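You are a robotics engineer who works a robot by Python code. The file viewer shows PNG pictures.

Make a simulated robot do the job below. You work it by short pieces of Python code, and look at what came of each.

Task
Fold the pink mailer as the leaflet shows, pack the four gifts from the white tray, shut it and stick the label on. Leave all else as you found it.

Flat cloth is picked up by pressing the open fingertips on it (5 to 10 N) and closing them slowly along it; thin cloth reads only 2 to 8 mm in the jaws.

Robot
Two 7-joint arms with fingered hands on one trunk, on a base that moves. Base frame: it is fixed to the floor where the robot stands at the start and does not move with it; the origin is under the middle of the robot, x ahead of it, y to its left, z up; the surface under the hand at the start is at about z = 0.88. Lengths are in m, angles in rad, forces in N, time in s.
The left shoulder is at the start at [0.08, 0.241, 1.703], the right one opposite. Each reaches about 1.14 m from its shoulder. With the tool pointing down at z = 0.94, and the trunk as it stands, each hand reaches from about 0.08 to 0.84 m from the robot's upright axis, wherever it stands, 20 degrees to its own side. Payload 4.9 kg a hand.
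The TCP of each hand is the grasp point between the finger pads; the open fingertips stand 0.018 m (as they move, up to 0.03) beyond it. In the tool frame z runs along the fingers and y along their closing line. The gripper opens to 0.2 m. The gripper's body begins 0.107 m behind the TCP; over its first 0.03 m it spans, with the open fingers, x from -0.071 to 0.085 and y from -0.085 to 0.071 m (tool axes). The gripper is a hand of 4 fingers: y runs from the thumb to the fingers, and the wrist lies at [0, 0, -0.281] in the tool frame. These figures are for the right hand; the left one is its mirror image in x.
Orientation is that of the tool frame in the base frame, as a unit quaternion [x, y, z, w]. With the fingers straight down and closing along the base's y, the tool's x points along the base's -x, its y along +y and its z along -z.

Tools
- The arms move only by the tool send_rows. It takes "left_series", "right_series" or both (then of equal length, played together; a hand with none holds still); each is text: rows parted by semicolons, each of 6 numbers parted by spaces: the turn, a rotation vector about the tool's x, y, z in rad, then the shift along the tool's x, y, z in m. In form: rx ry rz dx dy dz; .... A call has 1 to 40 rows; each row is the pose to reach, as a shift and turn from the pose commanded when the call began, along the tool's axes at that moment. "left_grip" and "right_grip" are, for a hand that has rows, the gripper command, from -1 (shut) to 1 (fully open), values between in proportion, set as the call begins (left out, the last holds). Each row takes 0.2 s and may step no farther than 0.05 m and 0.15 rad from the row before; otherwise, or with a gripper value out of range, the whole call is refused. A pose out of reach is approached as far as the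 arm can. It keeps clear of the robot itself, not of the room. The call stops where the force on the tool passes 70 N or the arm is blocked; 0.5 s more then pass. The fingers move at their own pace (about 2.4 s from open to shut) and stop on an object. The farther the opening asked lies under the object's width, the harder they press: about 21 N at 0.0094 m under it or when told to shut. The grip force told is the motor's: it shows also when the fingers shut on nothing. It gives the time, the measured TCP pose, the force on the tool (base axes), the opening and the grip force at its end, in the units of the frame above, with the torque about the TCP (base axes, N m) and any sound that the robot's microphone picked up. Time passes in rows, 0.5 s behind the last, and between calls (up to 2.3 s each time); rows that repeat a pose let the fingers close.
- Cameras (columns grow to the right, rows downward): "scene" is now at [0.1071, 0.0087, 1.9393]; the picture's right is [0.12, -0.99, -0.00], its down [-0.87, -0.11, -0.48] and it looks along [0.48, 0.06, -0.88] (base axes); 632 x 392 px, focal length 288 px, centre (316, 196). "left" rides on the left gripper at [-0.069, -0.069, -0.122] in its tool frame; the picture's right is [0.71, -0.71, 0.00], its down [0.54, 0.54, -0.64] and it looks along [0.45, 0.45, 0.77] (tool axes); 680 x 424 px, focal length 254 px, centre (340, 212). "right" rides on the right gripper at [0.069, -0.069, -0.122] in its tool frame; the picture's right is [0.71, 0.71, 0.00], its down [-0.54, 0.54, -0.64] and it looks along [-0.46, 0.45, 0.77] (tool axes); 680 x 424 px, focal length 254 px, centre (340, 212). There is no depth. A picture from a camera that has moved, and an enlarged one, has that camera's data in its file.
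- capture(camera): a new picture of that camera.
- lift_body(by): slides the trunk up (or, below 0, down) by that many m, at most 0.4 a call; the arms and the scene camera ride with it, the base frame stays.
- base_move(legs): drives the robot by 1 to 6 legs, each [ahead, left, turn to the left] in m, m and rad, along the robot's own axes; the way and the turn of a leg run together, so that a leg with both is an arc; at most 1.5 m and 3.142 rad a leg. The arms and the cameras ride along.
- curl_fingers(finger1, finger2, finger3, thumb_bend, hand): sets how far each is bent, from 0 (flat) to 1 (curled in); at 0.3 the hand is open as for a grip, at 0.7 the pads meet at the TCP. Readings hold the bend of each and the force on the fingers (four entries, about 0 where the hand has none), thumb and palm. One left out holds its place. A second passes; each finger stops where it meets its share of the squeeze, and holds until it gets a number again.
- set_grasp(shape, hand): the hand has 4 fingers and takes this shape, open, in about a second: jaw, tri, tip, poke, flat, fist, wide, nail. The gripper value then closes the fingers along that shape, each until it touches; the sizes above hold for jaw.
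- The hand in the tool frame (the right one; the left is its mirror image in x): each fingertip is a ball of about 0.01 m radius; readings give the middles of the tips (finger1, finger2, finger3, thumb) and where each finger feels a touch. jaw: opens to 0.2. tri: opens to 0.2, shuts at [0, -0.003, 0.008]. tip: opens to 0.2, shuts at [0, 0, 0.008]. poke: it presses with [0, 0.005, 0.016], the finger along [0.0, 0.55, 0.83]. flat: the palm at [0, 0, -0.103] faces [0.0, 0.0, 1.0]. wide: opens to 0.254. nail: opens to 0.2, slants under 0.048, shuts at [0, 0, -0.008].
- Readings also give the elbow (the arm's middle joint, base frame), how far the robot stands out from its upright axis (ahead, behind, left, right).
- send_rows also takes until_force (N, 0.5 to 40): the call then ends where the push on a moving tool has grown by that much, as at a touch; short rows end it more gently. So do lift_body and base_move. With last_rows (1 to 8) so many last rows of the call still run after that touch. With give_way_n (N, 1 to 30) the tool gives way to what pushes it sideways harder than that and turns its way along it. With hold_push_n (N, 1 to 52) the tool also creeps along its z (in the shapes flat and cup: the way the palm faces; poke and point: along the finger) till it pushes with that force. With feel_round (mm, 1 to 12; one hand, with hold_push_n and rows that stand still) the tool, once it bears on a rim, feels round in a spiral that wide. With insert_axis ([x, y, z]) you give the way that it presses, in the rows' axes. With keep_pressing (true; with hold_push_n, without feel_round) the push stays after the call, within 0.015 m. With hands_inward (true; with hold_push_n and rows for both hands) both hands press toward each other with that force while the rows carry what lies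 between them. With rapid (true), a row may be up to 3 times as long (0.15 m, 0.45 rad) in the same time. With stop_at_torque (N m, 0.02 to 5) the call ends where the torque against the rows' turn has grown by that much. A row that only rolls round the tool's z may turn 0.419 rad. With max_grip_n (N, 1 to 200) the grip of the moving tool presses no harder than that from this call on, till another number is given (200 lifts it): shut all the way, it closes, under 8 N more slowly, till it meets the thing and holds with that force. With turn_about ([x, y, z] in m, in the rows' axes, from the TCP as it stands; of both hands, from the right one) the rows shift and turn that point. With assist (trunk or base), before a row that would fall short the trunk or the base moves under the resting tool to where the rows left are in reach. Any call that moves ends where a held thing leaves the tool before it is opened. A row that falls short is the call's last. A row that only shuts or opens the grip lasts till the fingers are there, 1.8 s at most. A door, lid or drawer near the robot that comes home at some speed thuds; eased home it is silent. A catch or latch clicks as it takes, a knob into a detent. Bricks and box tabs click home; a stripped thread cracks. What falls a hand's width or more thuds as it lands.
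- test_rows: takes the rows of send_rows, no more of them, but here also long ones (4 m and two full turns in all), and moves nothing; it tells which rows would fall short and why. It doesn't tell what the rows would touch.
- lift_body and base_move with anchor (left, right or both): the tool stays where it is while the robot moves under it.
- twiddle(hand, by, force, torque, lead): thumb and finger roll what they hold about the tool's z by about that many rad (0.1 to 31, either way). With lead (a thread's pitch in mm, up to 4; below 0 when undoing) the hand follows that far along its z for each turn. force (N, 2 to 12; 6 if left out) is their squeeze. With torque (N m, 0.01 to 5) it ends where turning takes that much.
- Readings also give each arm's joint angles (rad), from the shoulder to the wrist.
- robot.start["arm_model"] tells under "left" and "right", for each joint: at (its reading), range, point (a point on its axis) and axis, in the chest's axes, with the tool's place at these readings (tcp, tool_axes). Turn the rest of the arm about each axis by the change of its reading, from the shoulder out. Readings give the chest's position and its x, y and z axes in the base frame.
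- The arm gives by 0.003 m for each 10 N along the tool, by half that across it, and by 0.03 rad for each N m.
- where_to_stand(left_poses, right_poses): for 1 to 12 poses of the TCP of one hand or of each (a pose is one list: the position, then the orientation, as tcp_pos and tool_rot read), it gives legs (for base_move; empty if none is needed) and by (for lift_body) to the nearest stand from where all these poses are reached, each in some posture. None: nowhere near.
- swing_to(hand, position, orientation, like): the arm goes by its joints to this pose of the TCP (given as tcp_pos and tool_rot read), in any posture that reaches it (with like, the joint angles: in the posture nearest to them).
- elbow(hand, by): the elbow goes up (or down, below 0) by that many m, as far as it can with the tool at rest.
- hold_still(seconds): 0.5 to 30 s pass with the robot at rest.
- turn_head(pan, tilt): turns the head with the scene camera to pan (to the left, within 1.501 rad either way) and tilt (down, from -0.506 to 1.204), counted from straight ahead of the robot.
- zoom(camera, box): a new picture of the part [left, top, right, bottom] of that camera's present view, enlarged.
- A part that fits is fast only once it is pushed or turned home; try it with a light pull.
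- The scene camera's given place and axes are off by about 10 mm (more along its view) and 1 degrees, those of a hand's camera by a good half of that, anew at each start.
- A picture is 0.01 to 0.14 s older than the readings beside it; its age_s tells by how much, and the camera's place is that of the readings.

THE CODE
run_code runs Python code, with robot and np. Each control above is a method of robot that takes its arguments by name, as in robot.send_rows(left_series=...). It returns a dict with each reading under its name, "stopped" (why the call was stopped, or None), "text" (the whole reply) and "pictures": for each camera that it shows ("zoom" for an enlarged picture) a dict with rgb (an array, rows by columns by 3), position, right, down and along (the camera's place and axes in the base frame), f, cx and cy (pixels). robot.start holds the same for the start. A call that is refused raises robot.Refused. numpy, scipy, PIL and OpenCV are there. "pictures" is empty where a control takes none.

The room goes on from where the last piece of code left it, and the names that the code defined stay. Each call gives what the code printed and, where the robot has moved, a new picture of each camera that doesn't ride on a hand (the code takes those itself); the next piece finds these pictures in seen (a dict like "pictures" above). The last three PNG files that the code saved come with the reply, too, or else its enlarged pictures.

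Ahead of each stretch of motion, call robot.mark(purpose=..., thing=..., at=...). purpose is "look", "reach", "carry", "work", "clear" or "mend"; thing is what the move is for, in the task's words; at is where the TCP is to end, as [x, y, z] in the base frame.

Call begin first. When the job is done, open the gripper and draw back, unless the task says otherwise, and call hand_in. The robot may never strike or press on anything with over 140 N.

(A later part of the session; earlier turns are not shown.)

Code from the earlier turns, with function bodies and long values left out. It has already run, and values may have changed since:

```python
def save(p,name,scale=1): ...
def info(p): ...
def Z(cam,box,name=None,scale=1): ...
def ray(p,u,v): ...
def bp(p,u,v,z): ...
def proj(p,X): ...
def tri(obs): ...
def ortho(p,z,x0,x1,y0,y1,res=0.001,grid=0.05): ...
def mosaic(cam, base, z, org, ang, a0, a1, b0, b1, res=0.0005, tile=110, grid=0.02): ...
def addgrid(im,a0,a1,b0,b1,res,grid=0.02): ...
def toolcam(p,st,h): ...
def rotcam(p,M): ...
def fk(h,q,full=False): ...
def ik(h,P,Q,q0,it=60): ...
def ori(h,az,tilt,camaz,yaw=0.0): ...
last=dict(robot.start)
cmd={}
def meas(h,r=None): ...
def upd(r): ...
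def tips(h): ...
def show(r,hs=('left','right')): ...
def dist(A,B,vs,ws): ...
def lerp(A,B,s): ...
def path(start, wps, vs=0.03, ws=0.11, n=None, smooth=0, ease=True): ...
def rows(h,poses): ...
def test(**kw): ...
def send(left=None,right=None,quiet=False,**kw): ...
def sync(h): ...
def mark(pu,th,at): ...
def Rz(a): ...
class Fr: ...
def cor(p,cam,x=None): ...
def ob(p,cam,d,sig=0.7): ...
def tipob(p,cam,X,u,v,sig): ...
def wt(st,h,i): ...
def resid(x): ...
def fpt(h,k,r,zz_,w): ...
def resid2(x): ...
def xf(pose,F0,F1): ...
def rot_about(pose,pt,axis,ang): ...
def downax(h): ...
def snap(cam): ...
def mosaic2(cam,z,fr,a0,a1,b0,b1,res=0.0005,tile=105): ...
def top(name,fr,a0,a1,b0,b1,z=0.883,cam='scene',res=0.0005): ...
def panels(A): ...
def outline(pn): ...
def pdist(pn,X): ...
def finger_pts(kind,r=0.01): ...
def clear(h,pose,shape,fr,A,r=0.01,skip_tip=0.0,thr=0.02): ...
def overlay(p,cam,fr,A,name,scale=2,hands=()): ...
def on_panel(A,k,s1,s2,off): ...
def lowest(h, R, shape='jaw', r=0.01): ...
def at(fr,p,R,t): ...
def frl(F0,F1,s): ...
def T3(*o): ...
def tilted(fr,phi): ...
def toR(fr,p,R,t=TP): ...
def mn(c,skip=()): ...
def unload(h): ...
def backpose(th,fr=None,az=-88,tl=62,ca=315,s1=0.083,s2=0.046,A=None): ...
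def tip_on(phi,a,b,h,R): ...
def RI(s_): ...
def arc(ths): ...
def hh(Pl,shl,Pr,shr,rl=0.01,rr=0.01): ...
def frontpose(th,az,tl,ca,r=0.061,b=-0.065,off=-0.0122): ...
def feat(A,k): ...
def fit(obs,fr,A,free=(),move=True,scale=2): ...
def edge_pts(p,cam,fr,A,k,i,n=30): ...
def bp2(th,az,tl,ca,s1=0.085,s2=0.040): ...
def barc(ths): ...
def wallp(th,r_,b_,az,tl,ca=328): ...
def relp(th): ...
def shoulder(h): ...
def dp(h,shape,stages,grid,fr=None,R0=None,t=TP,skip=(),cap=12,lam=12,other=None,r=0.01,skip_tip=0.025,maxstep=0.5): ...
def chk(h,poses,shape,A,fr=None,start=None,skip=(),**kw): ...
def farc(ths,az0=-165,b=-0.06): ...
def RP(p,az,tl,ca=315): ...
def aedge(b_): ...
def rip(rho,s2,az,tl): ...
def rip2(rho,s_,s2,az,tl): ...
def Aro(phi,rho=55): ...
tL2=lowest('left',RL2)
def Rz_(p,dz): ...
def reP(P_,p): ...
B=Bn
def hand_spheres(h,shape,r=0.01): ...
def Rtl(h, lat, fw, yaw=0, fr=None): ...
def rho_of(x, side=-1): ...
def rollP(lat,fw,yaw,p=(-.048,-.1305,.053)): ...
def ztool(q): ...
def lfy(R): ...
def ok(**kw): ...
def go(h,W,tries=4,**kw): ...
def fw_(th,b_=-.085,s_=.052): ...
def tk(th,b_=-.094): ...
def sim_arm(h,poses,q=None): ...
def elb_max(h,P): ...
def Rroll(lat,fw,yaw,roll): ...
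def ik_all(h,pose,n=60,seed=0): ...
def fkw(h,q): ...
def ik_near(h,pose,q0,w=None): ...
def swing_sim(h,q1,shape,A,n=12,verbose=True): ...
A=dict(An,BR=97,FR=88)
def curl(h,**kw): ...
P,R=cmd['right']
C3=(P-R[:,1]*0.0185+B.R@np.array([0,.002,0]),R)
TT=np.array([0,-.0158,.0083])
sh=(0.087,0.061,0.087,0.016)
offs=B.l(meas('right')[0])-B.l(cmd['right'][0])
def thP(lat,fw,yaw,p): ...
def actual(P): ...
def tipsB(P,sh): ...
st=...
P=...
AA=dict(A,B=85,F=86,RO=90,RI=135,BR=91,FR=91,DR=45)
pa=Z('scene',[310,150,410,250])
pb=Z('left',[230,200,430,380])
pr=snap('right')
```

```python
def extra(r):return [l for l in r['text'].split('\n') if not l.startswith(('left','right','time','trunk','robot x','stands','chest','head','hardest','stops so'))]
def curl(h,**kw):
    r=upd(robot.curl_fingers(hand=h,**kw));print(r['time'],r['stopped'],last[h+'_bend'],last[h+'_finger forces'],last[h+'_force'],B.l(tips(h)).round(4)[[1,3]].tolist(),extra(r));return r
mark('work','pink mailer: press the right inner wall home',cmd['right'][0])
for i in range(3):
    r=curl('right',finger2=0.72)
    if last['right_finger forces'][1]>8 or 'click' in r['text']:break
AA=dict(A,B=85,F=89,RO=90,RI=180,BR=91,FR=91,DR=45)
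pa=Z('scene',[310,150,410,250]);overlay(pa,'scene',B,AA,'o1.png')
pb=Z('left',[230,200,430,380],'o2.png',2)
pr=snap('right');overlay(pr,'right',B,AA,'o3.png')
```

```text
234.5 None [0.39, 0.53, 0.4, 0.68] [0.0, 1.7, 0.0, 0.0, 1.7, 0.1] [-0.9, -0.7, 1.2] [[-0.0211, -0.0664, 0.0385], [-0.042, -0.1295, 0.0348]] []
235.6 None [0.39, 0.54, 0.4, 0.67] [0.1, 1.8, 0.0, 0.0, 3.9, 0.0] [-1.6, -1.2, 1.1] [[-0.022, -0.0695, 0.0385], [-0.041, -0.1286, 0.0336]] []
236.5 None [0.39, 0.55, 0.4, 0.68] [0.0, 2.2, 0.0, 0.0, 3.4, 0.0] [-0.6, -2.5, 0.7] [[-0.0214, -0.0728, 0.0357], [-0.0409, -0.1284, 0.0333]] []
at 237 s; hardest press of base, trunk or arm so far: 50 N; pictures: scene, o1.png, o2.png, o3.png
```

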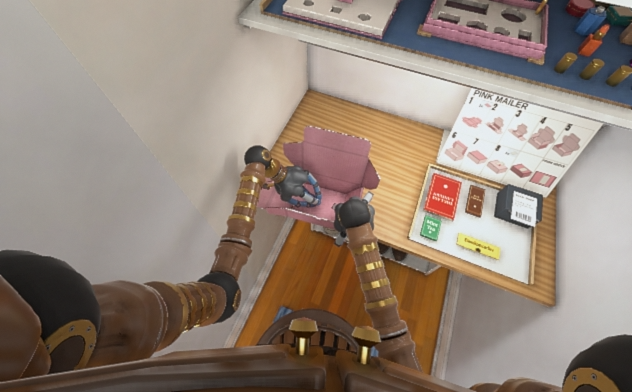

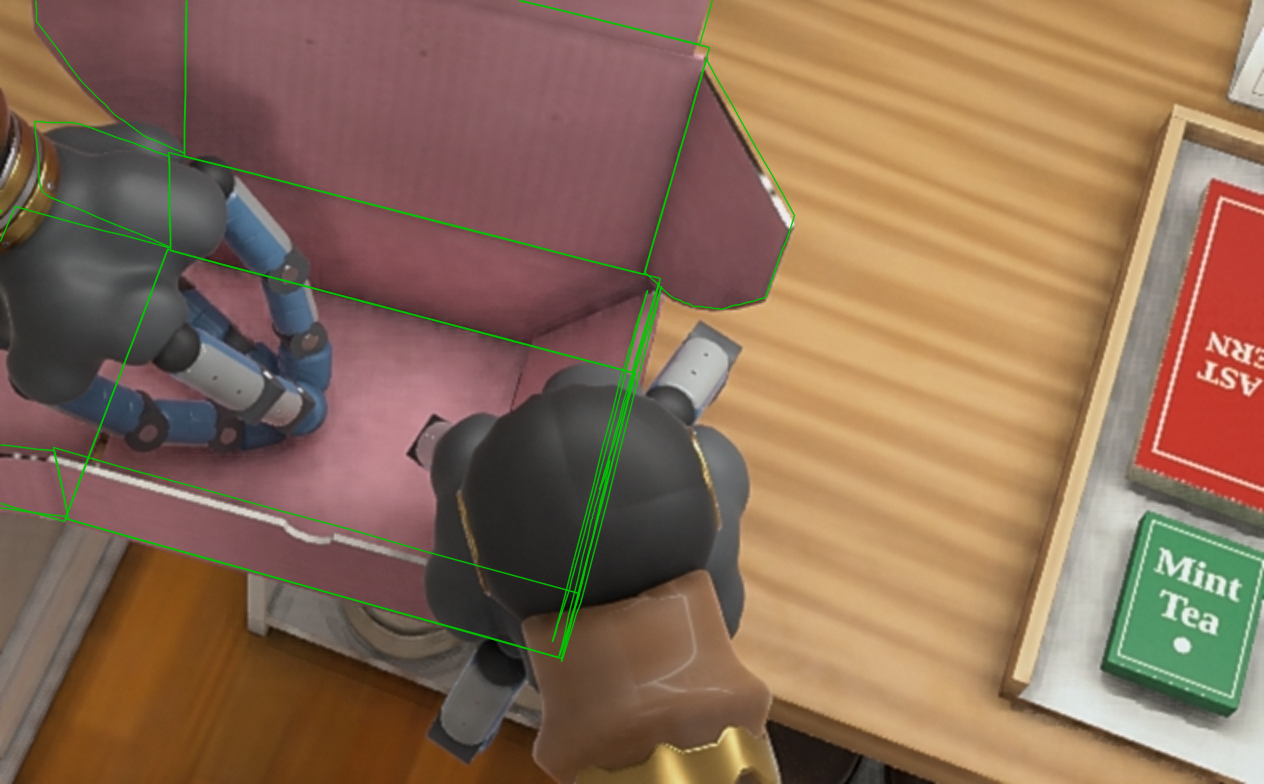

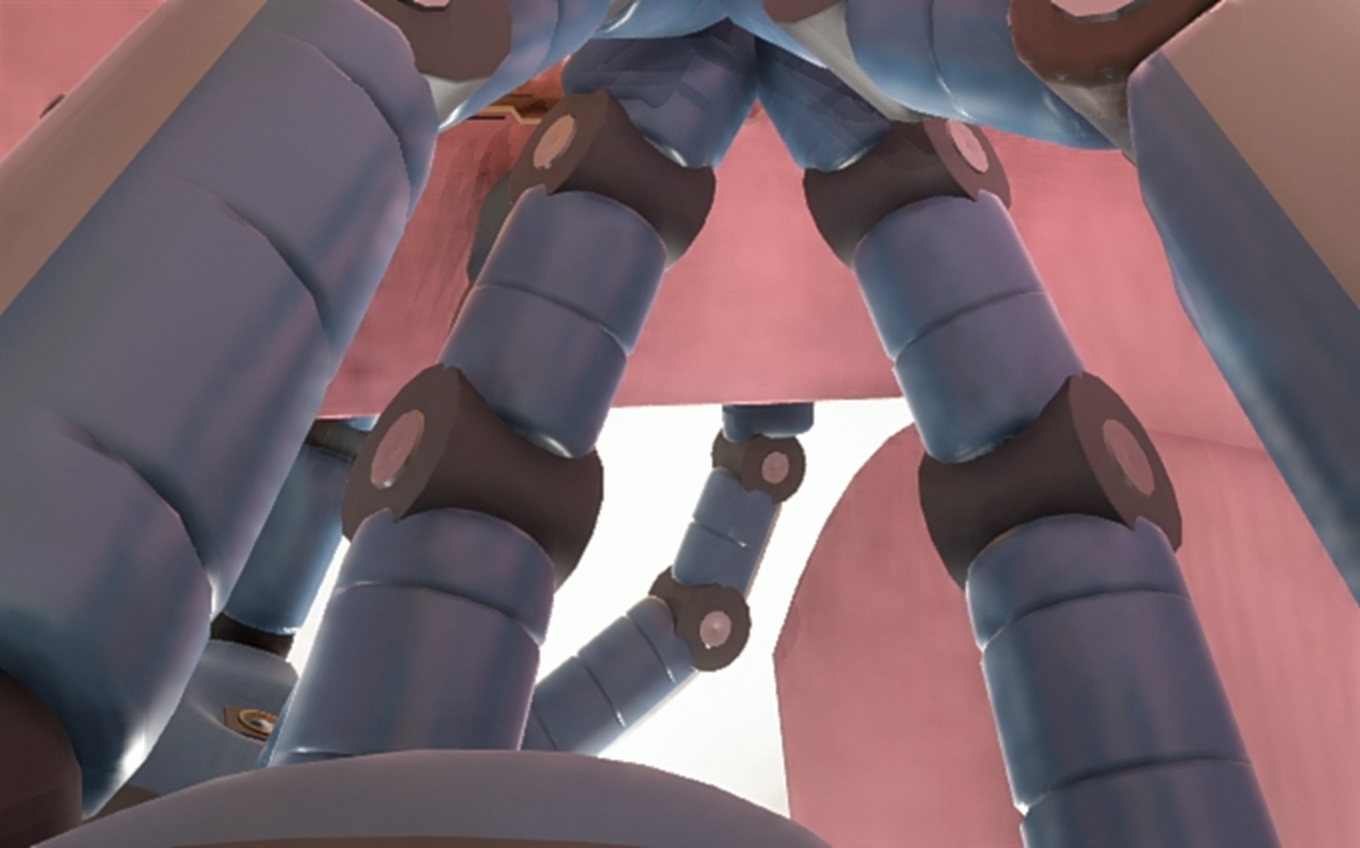

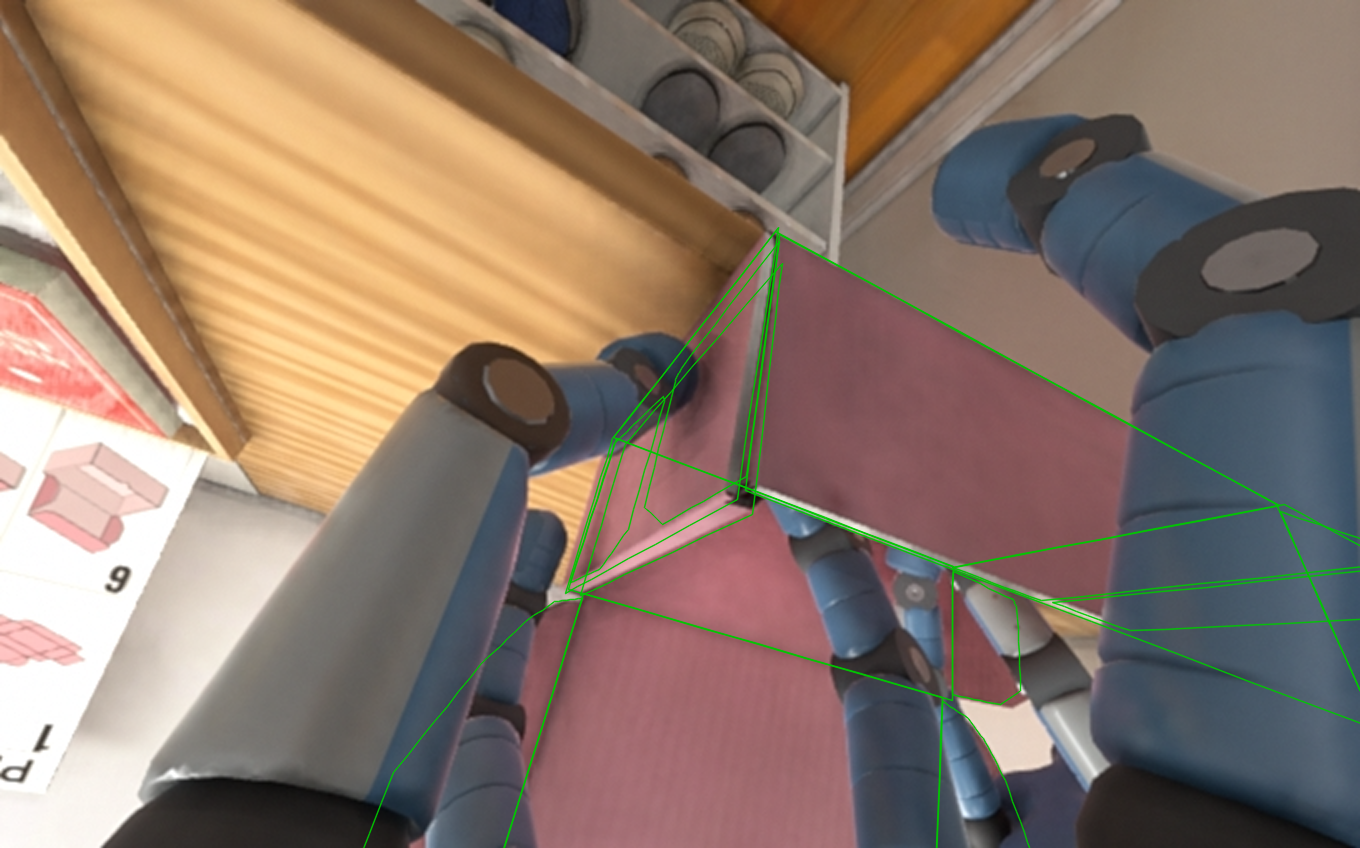

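```python
for i in range(7):
    r=curl('right',finger2=0.75)
    if last['right_finger forces'][1]>9 or 'click' in r['text']:break
pa=Z('scene',[310,150,410,250]);overlay(pa,'scene',B,AA,'o1.png')
pb=Z('left',[230,200,430,380],'o2.png',2)
pr=snap('right');overlay(pr,'right',B,AA,'o3.png')
```

```text
237.4 None [0.39, 0.56, 0.4, 0.68] [0.0, 2.1, 0.1, 0.0, 3.6, 0.1] [0.0, -1.6, -0.1] [[-0.0228, -0.0752, 0.0346], [-0.0411, -0.1284, 0.0334]] []
238.5 None [0.39, 0.56, 0.4, 0.68] [0.1, 2.2, 0.0, 0.0, 4.2, 0.0] [0.2, -2.2, 0.5] [[-0.0227, -0.0783, 0.0334], [-0.0412, -0.1284, 0.034]] []
239.8 None [0.39, 0.58, 0.4, 0.68] [0.0, 1.7, 0.1, 0.0, 1.7, 0.0] [0.9, -0.2, -0.2] [[-0.023, -0.082, 0.0332], [-0.0414, -0.1297, 0.0334]] []
240.8 None [0.39, 0.59, 0.4, 0.68] [0.0, 2.3, 0.1, 0.0, 4.9, 0.0] [-0.8, -2.1, -0.7] [[-0.0245, -0.0849, 0.0328], [-0.0416, -0.1282, 0.0345]] []
242.1 None [0.39, 0.62, 0.4, 0.68] [0.1, 2.7, 0.1, 0.0, 2.8, 0.1] [1.7, -0.1, 0.7] [[-0.0275, -0.0896, 0.0343], [-0.0421, -0.1298, 0.0337]] []
243.0 None [0.39, 0.62, 0.4, 0.69] [0.1, 5.8, 0.0, 0.0, 6.8, 0.0] [1.0, -1.0, 1.3] [[-0.0285, -0.0906, 0.0335], [-0.0412, -0.1294, 0.0335]] []
244.3 None [0.39, 0.63, 0.4, 0.68] [0.1, 4.9, 0.0, 0.1, 4.2, 0.0] [1.7, -0.2, 1.1] [[-0.0297, -0.092, 0.036], [-0.0428, -0.1293, 0.0353]] []
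at 244 s; hardest press of base, trunk or arm so far: 50 N; pictures: scene, o1.png, o2.png, o3.png
```

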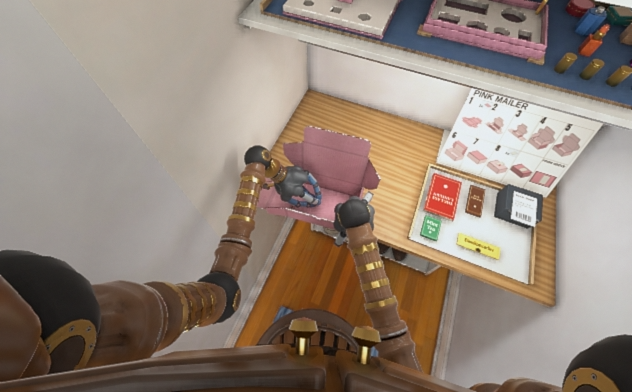

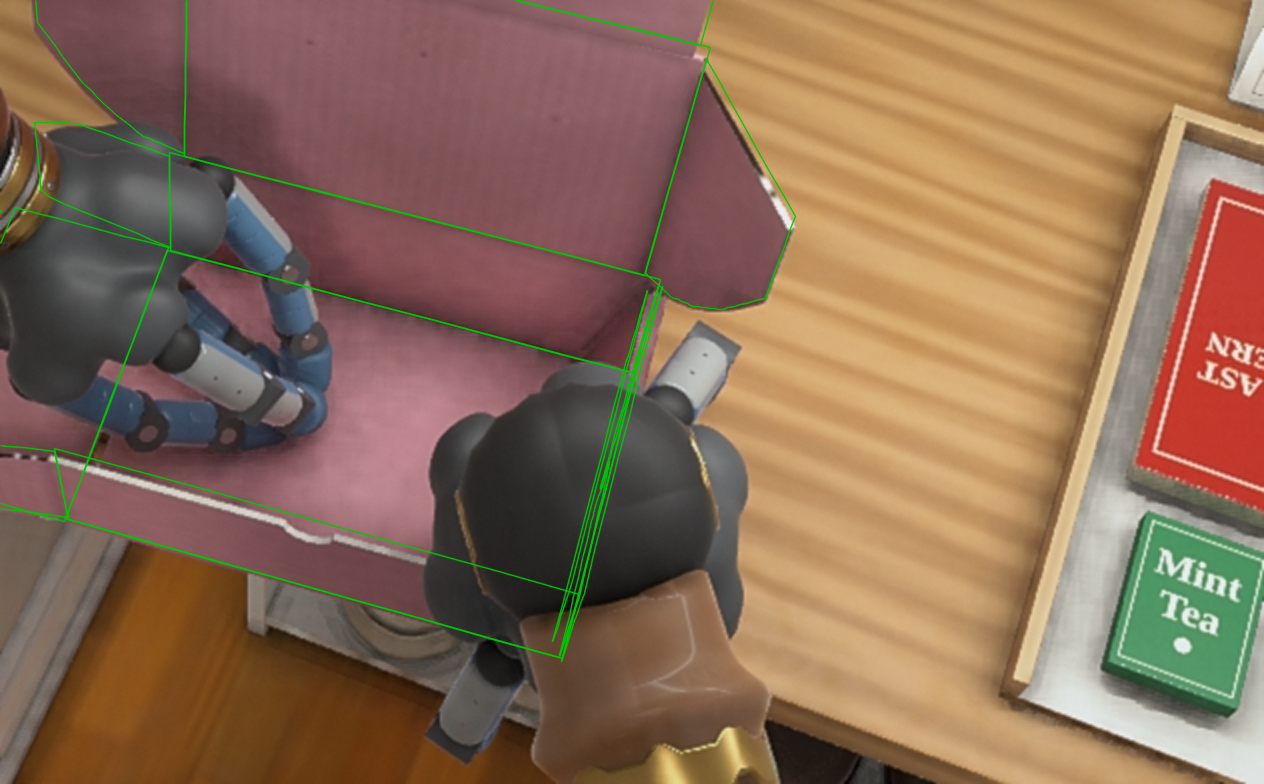

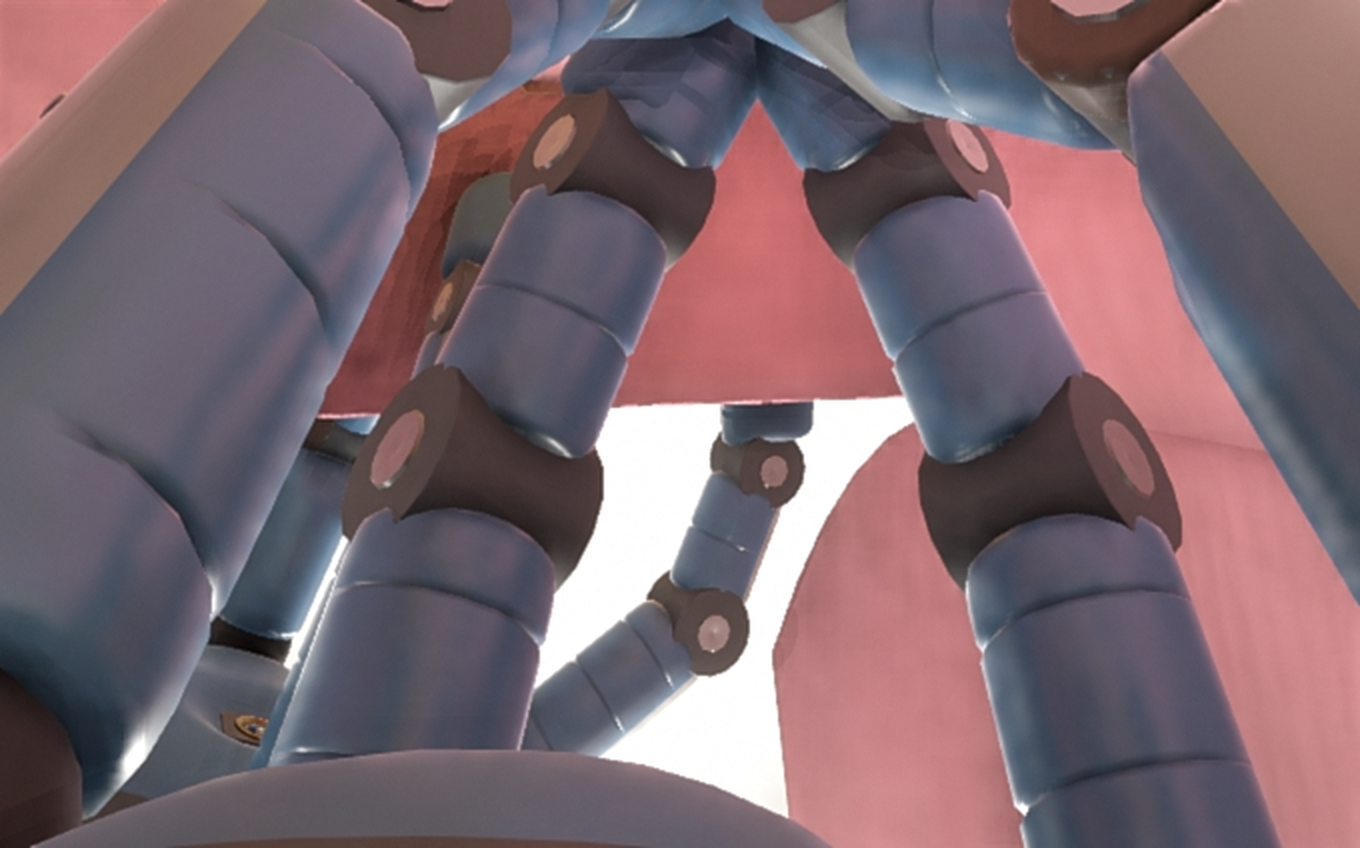

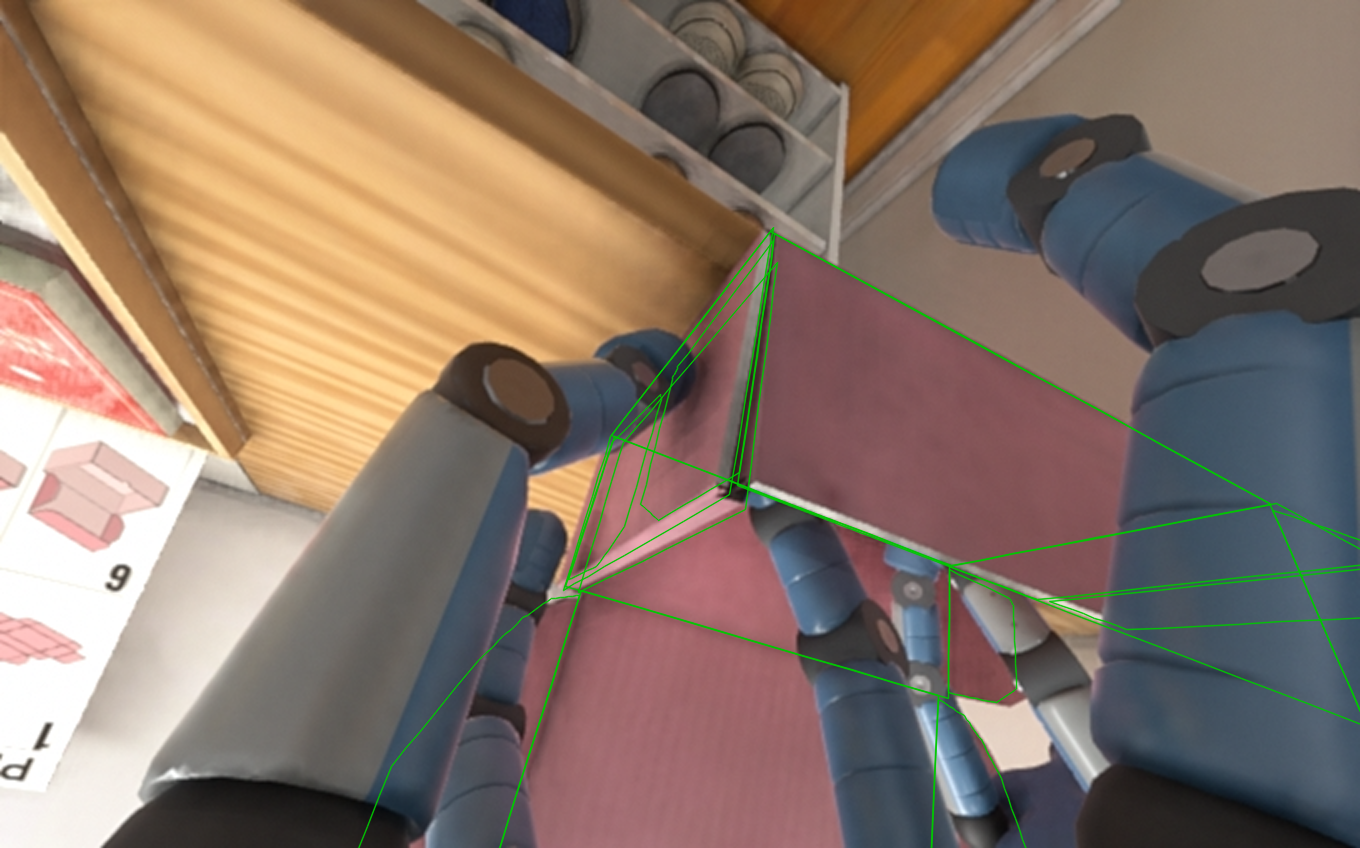

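```python
for i in range(5):
    r=curl('right',finger2=0.78)
    if last['right_finger forces'][1]>18 or 'click' in r['text']:break
pa=Z('scene',[310,150,410,250]);overlay(pa,'scene',B,AA,'o1.png')
pb=Z('left',[230,200,430,380],'o2.png',2)
pr=snap('right');overlay(pr,'right',B,AA,'o3.png')
```

```text
245.2 None [0.39, 0.63, 0.4, 0.68] [0.0, 6.8, 0.0, 0.0, 7.7, 0.0] [0.7, 0.2, 1.1] [[-0.0295, -0.0914, 0.0362], [-0.0424, -0.1286, 0.0355]] []
246.3 None [0.39, 0.64, 0.4, 0.67] [0.0, 7.8, 0.0, 0.0, 6.5, 0.1] [0.8, -0.3, 0.6] [[-0.0298, -0.0923, 0.036], [-0.0418, -0.1284, 0.0352]] []
247.1 None [0.39, 0.64, 0.4, 0.68] [0.1, 8.1, 0.0, 0.1, 6.6, 0.1] [2.3, 1.3, -0.6] [[-0.0298, -0.0924, 0.0359], [-0.0417, -0.1286, 0.0351]] []
248.0 None [0.39, 0.64, 0.4, 0.68] [0.0, 8.3, 0.0, 0.1, 7.4, 0.1] [1.4, 0.1, -0.4] [[-0.0297, -0.0926, 0.0358], [-0.0417, -0.1272, 0.0356]] []
249.0 None [0.39, 0.64, 0.4, 0.67] [0.0, 8.3, 0.0, 0.0, 6.7, 0.0] [1.4, 0.3, -1.1] [[-0.0296, -0.0922, 0.0359], [-0.0414, -0.1287, 0.0347]] []
at 249 s; hardest press of base, trunk or arm so far: 50 N; pictures: scene, o1.png, o2.png, o3.png
```

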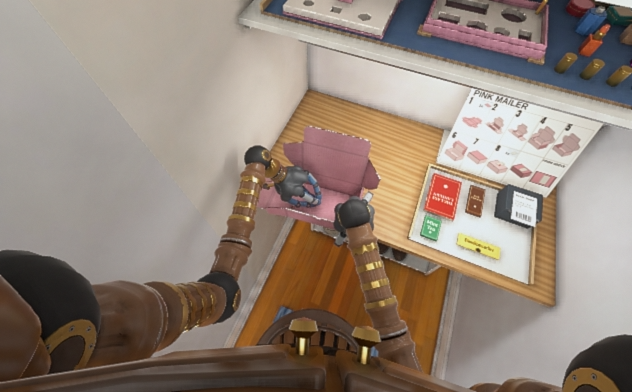

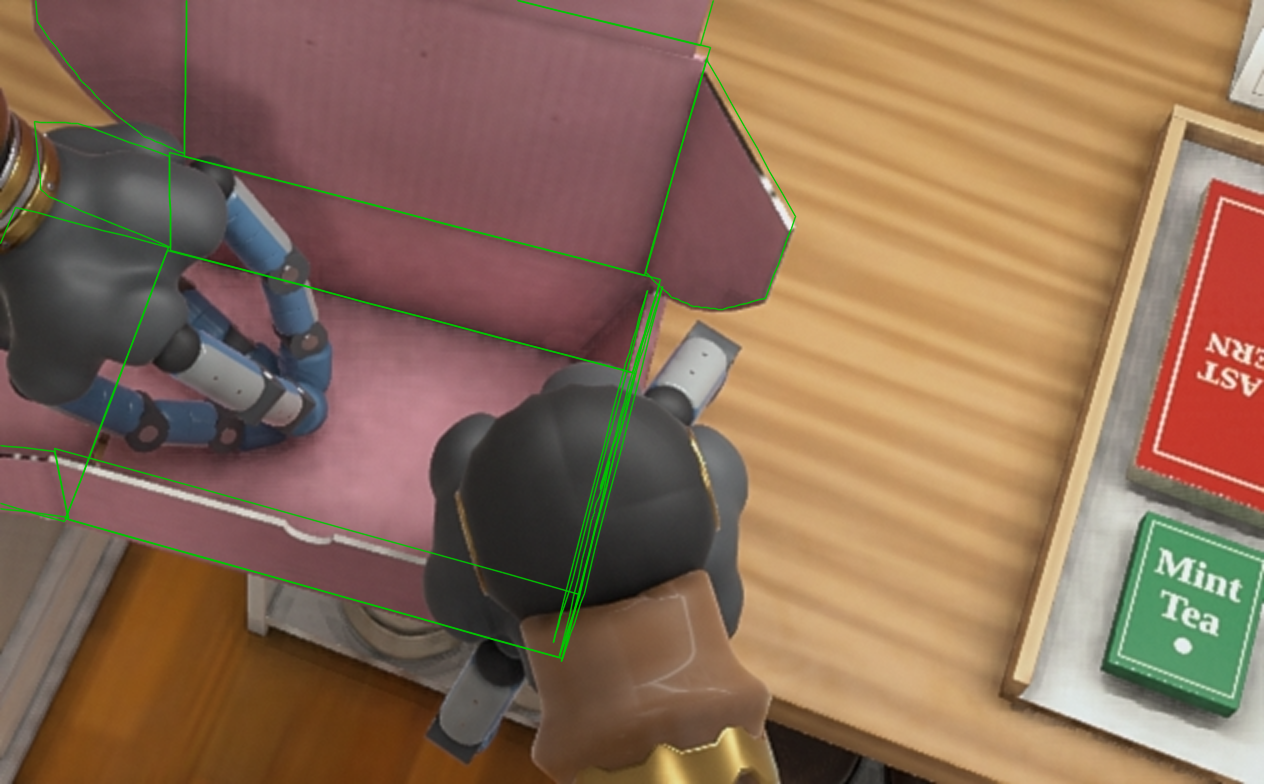

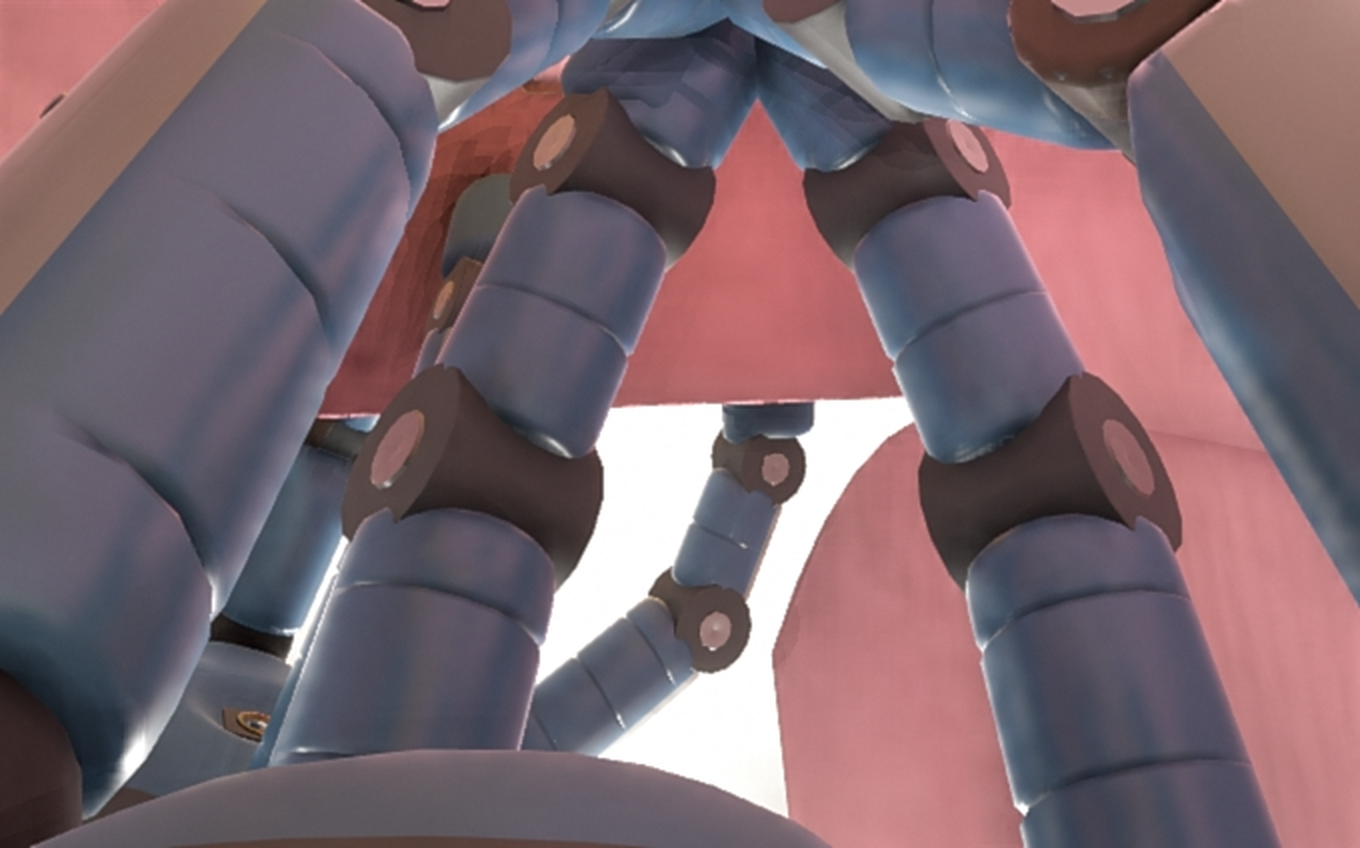

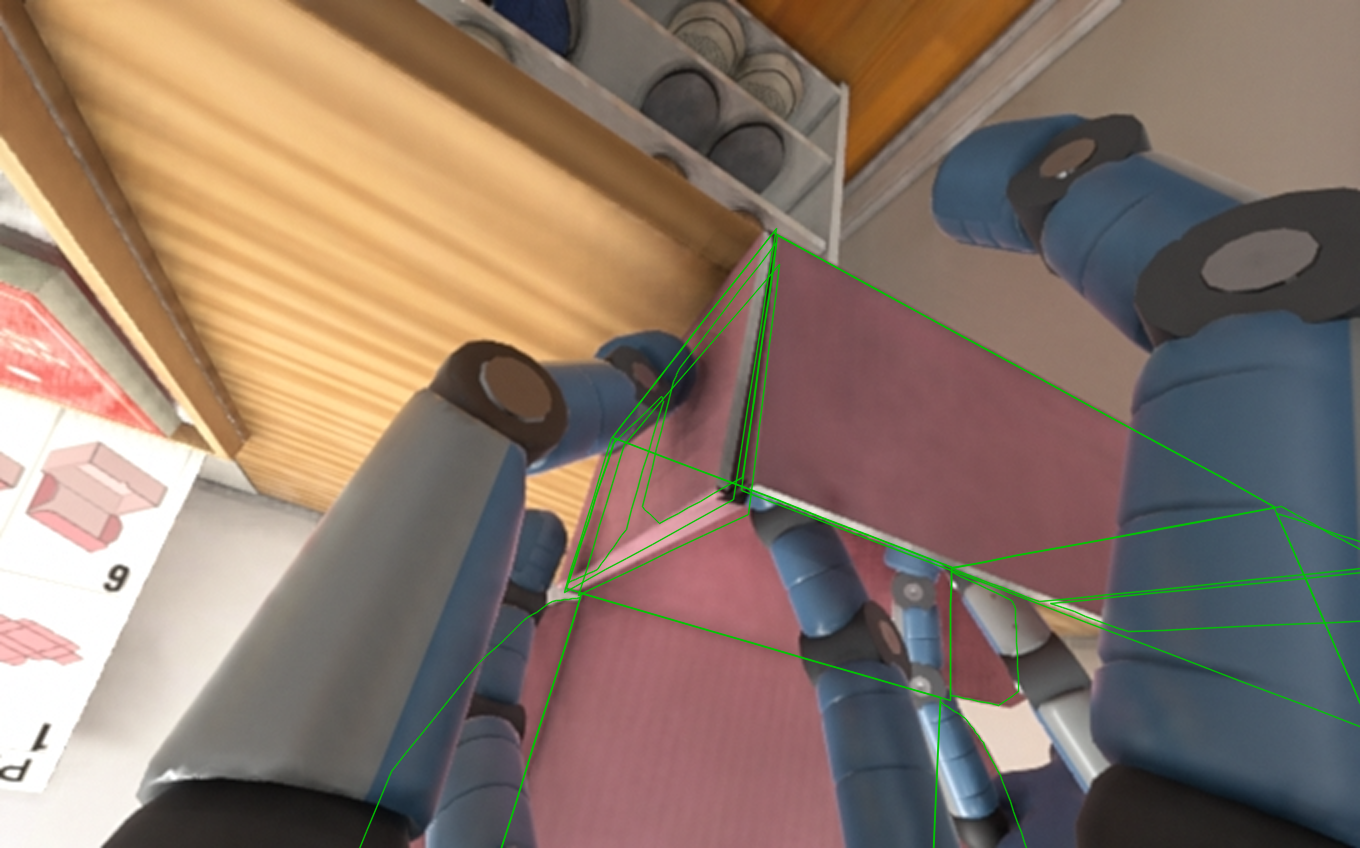

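```python
shR=(0.087,0.022,0.087,0.015);AA=dict(A,B=85,F=87,RO=89,RI=165,BR=91,FR=91,DR=45)
res=[]
for a_ in(.012,.018,.024):
  for az in(85,92,100):
    for tl in(36,42):
        R_=ori('left',az,tl,az,B.yaw);t_=lowest('left',R_);P=toR(B,(a_,-.090,.0135),R_,t_)
        c=clear('left',P,'jaw',B,dict(AA,RI=180),thr=.03,skip_tip=.015);res.append((min(mn(c,('base','desk','RI','RO','BR','FR')),hh(P,'jaw',meas('right'),shR)),a_,az,tl,c,hh(P,'jaw',meas('right'),shR)))
for x in sorted(res,key=lambda x:-x[0])[:8]:print(x)
```

```text
(4, 0.018, 92, 36, {'base': 12, 'FR': 7, 'B': 15, 'BR': 6, 'lid': 4, 'DR': 23, 'RO': 9, 'RI': 3, 'desk': 13}, 5)
(3, 0.024, 100, 42, {'base': 10, 'FR': 11, 'B': 13, 'BR': 7, 'lid': 11, 'DR': 29, 'RO': 10, 'RI': 4, 'desk': 11}, 3)
(1, 0.012, 92, 36, {'base': 12, 'FR': 6, 'B': 21, 'BR': 7, 'lid': 10, 'DR': 27, 'RO': 9, 'RI': 3, 'desk': 13}, 1)
(1, 0.024, 100, 36, {'base': 12, 'FR': 7, 'B': 12, 'BR': 4, 'lid': 10, 'DR': 23, 'RO': 7, 'RI': 1, 'desk': 13}, 1)
(0, 0.018, 92, 42, {'base': 10, 'FR': 10, 'B': 14, 'BR': 9, 'lid': 4, 'DR': 28, 'RO': 12, 'RI': 6, 'desk': 11}, 0)
(-1, 0.012, 85, 36, {'base': 12, 'FR': 8, 'B': 13, 'BR': 5, 'lid': 1, 'DR': 24, 'RO': 8, 'RI': 2, 'desk': 13}, -1)
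(-1, 0.018, 100, 36, {'base': 12, 'FR': 5, 'B': 18, 'BR': 4, 'lid': 16, 'DR': 27, 'RO': 7, 'RI': 1, 'desk': 13}, -1)
(-2, 0.018, 100, 42, {'base': 10, 'F': 28, 'FR': 8, 'B': 19, 'BR': 7, 'lid': 17, 'RO': 10, 'RI': 4, 'desk': 11}, -2)
at 249 s; hardest press of base, trunk or arm so far: 50 N; pictures: none, as the robot has not moved
```

```python
RP_=ori('left',94,36,94,B.yaw);tP=lowest('left',RP_)
cmd['left']=unload('left')
print(B.l(cmd['left'][0]+cmd['left'][1]@tL2),B.l(meas('left')[0]+meas('left')[1]@tL2))
def LP(a_,b_,z_):return toR(B,(a_,b_,z_),RP_,tP)
Wl=[Rz_(meas('left'),.006),LP(.018,-.02,.021),LP(.021,-.064,.0185)]
lp=path(cmd['left'],Wl,vs=.02,smooth=1);push=path(Wl[-1],[LP(.021,-.094,.0185)],vs=.004,ease=False)
chk('left',lp,'jaw',AA,skip=('base','desk'));print([hh(p_,'jaw',meas('right'),shR) for p_ in lp+push],ok(left=lp+push))
mark('reach','pink mailer: foot of the right inner wall',Wl[-1][0])
r=send(left=lp)
print(B.l(tips('left')).round(4).tolist(),B.l(tips('right')).round(4).tolist(),last['right_force'],last['right_finger forces'])
pa=Z('scene',[310,150,410,250]);overlay(pa,'scene',B,AA,'o1.png')
pl=snap('left');overlay(pl,'left',B,AA,'o2.png')
```

```text
[0.00984689 0.0448879  0.00020737] [0.00924831 0.04675689 0.00745072]
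left 21LO 20DL 17lid 12lid 9lid 7lid 5lid 5lid
[71, 61, 45, 29, 14, 3, 0, 0, 1, 2, 3, 5, 6, 8, 9, 6] every row is in reach
t 251.4 stopped: None
  | left joints allow a turn about the tool's z of: [0.698, -5.236]
  | hardest press of base, trunk or arm so far: 50 N
  | stops so far: 2
  left tcp [0.5572, -0.0355, 0.9076] F [-0.3, -0.2, -0.3] M [0.01, 0.0, -0.01] w 0.0 ff [0.1, 0.0, 0.0, 0.1, 0.0, 0.0] q [-0.234, 0.173, 0.002, 1.417, 0.611, -1.503, -2.231] elb [0.1637, 0.2214, 1.1738] dcmd [-1.4  0.4 -4. ]
[[0.0104, -0.0666, 0.0169], [0.0159, -0.0779, 0.0221], [0.0287, -0.0762, 0.021], [0.0239, -0.0653, 0.0165]] [[-0.1128, -0.0856, 0.0039], [-0.0295, -0.0923, 0.036], [0.0374, -0.14, 0.0687], [-0.0413, -0.1288, 0.0348]] [-0.5, 0.3, 0.4] [0.1, 7.8, 0.1, 0.0, 7.3, 0.2]
at 251 s; hardest press of base, trunk or arm so far: 50 N; pictures: scene, o1.png, o2.png
```

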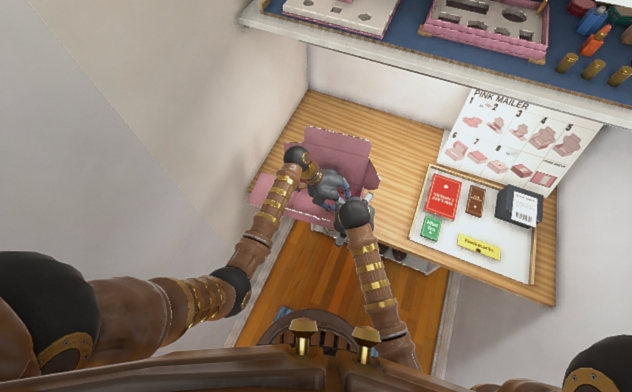

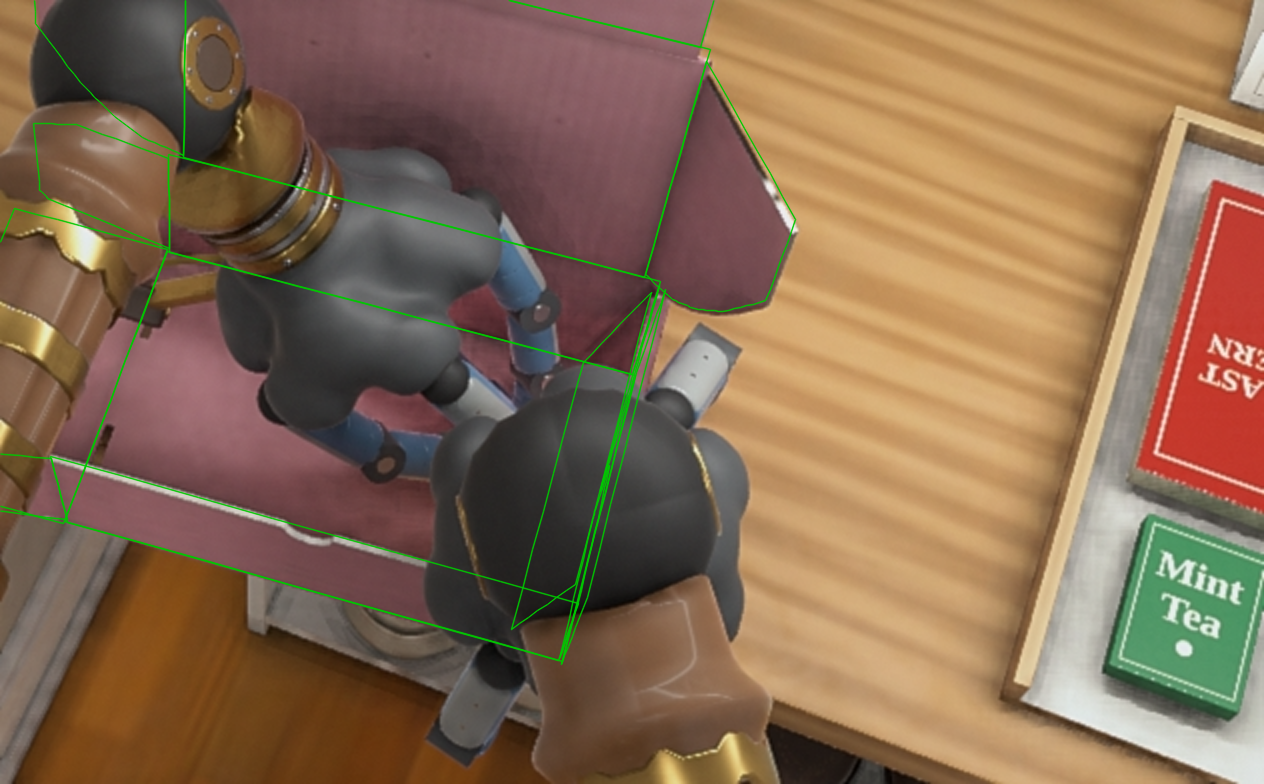

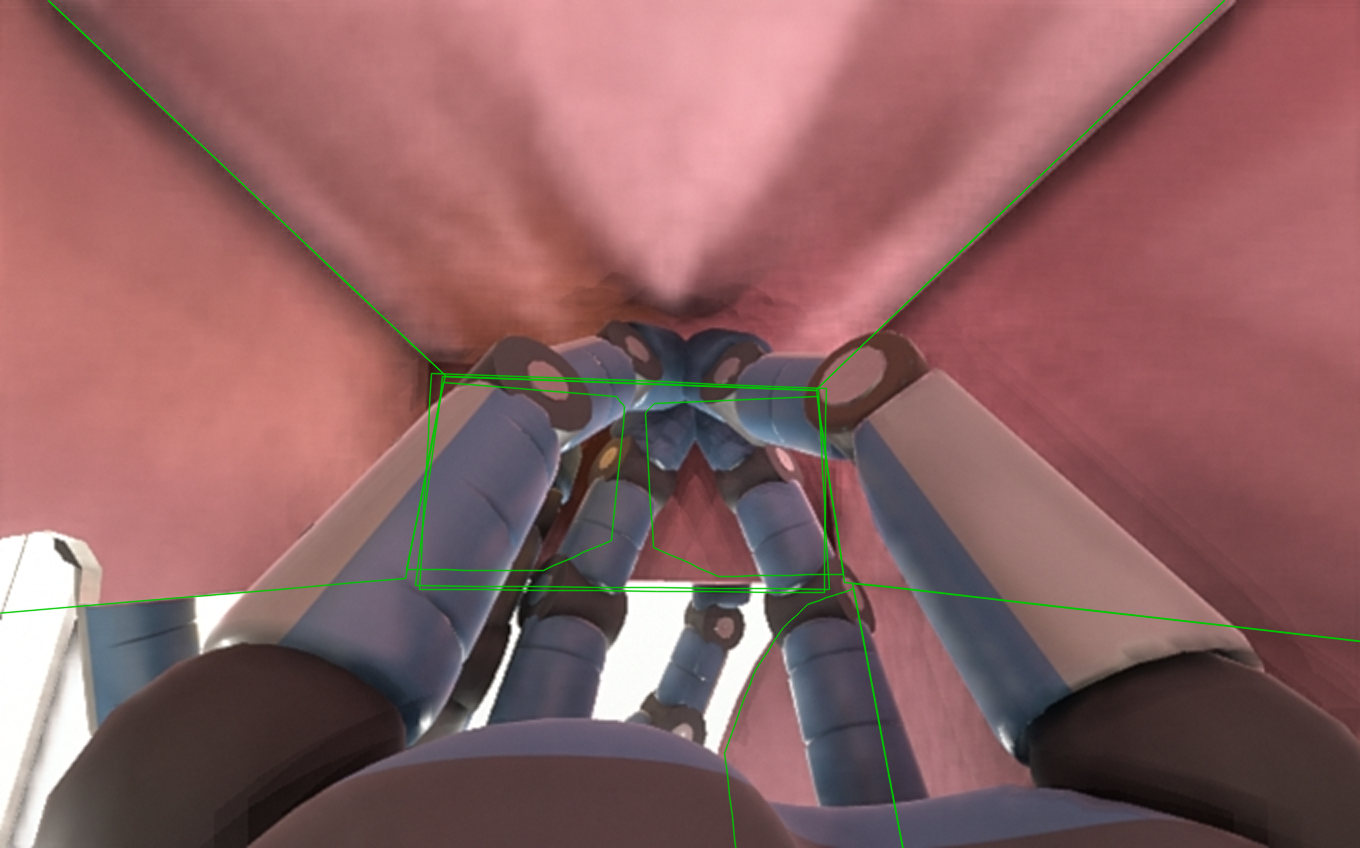

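```python
push=path(cmd['left'],[LP(.021,-.071,.0148),LP(.021,-.094,.0148)],vs=.004,ease=False)
mark('work','pink mailer: press the right inner wall home',push[-1][0])
r=send(left=push,until_force=14)
print(B.l(tips('left')).round(4).tolist(),B.l(tips('right')).round(4).tolist(),last['right_force'],last['right_finger forces'],last.get('left_touch'))
AA=dict(AA,RI=180)
pa=Z('scene',[310,150,410,250]);overlay(pa,'scene',B,AA,'o1.png')
pl=snap('left');overlay(pl,'left',B,AA,'o2.png')
pr=snap('right');overlay(pr,'right',B,AA,'o3.png')
```

```text
t 253.5 stopped: None
  | left joints allow a turn about the tool's z of: [0.873, -5.236]
  | hardest press of base, trunk or arm so far: 50 N
  | stops so far: 2
  left tcp [0.5529, -0.0612, 0.9038] F [2.2, 8.9, 3.9] M [-0.01, 0.03, -0.02] w 0.0 ff [0.0, 0.0, 0.1, 0.0, 0.0, 0.0] q [-0.267, 0.18, -0.021, 1.401, 0.611, -1.463, -2.189] elb [0.1665, 0.2147, 1.1724] dcmd [-1.   4.3 -4.1]
[[0.0117, -0.0929, 0.0126], [0.0159, -0.1034, 0.0169], [0.0291, -0.102, 0.0172], [0.0238, -0.0908, 0.0132]] [[-0.1132, -0.0901, 0.0033], [-0.0306, -0.1037, 0.0381], [0.036, -0.147, 0.0681], [-0.0415, -0.1332, 0.0332]] [-2.7, -9.2, 0.5] [0.0, 6.2, 5.0, 0.1, 10.2, 0.0] [None, None, None, [-0.0025, -0.0021, 0.0113]]
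at 254 s; hardest press of base, trunk or arm so far: 50 N; pictures: scene, o1.png, o2.png, o3.png
```

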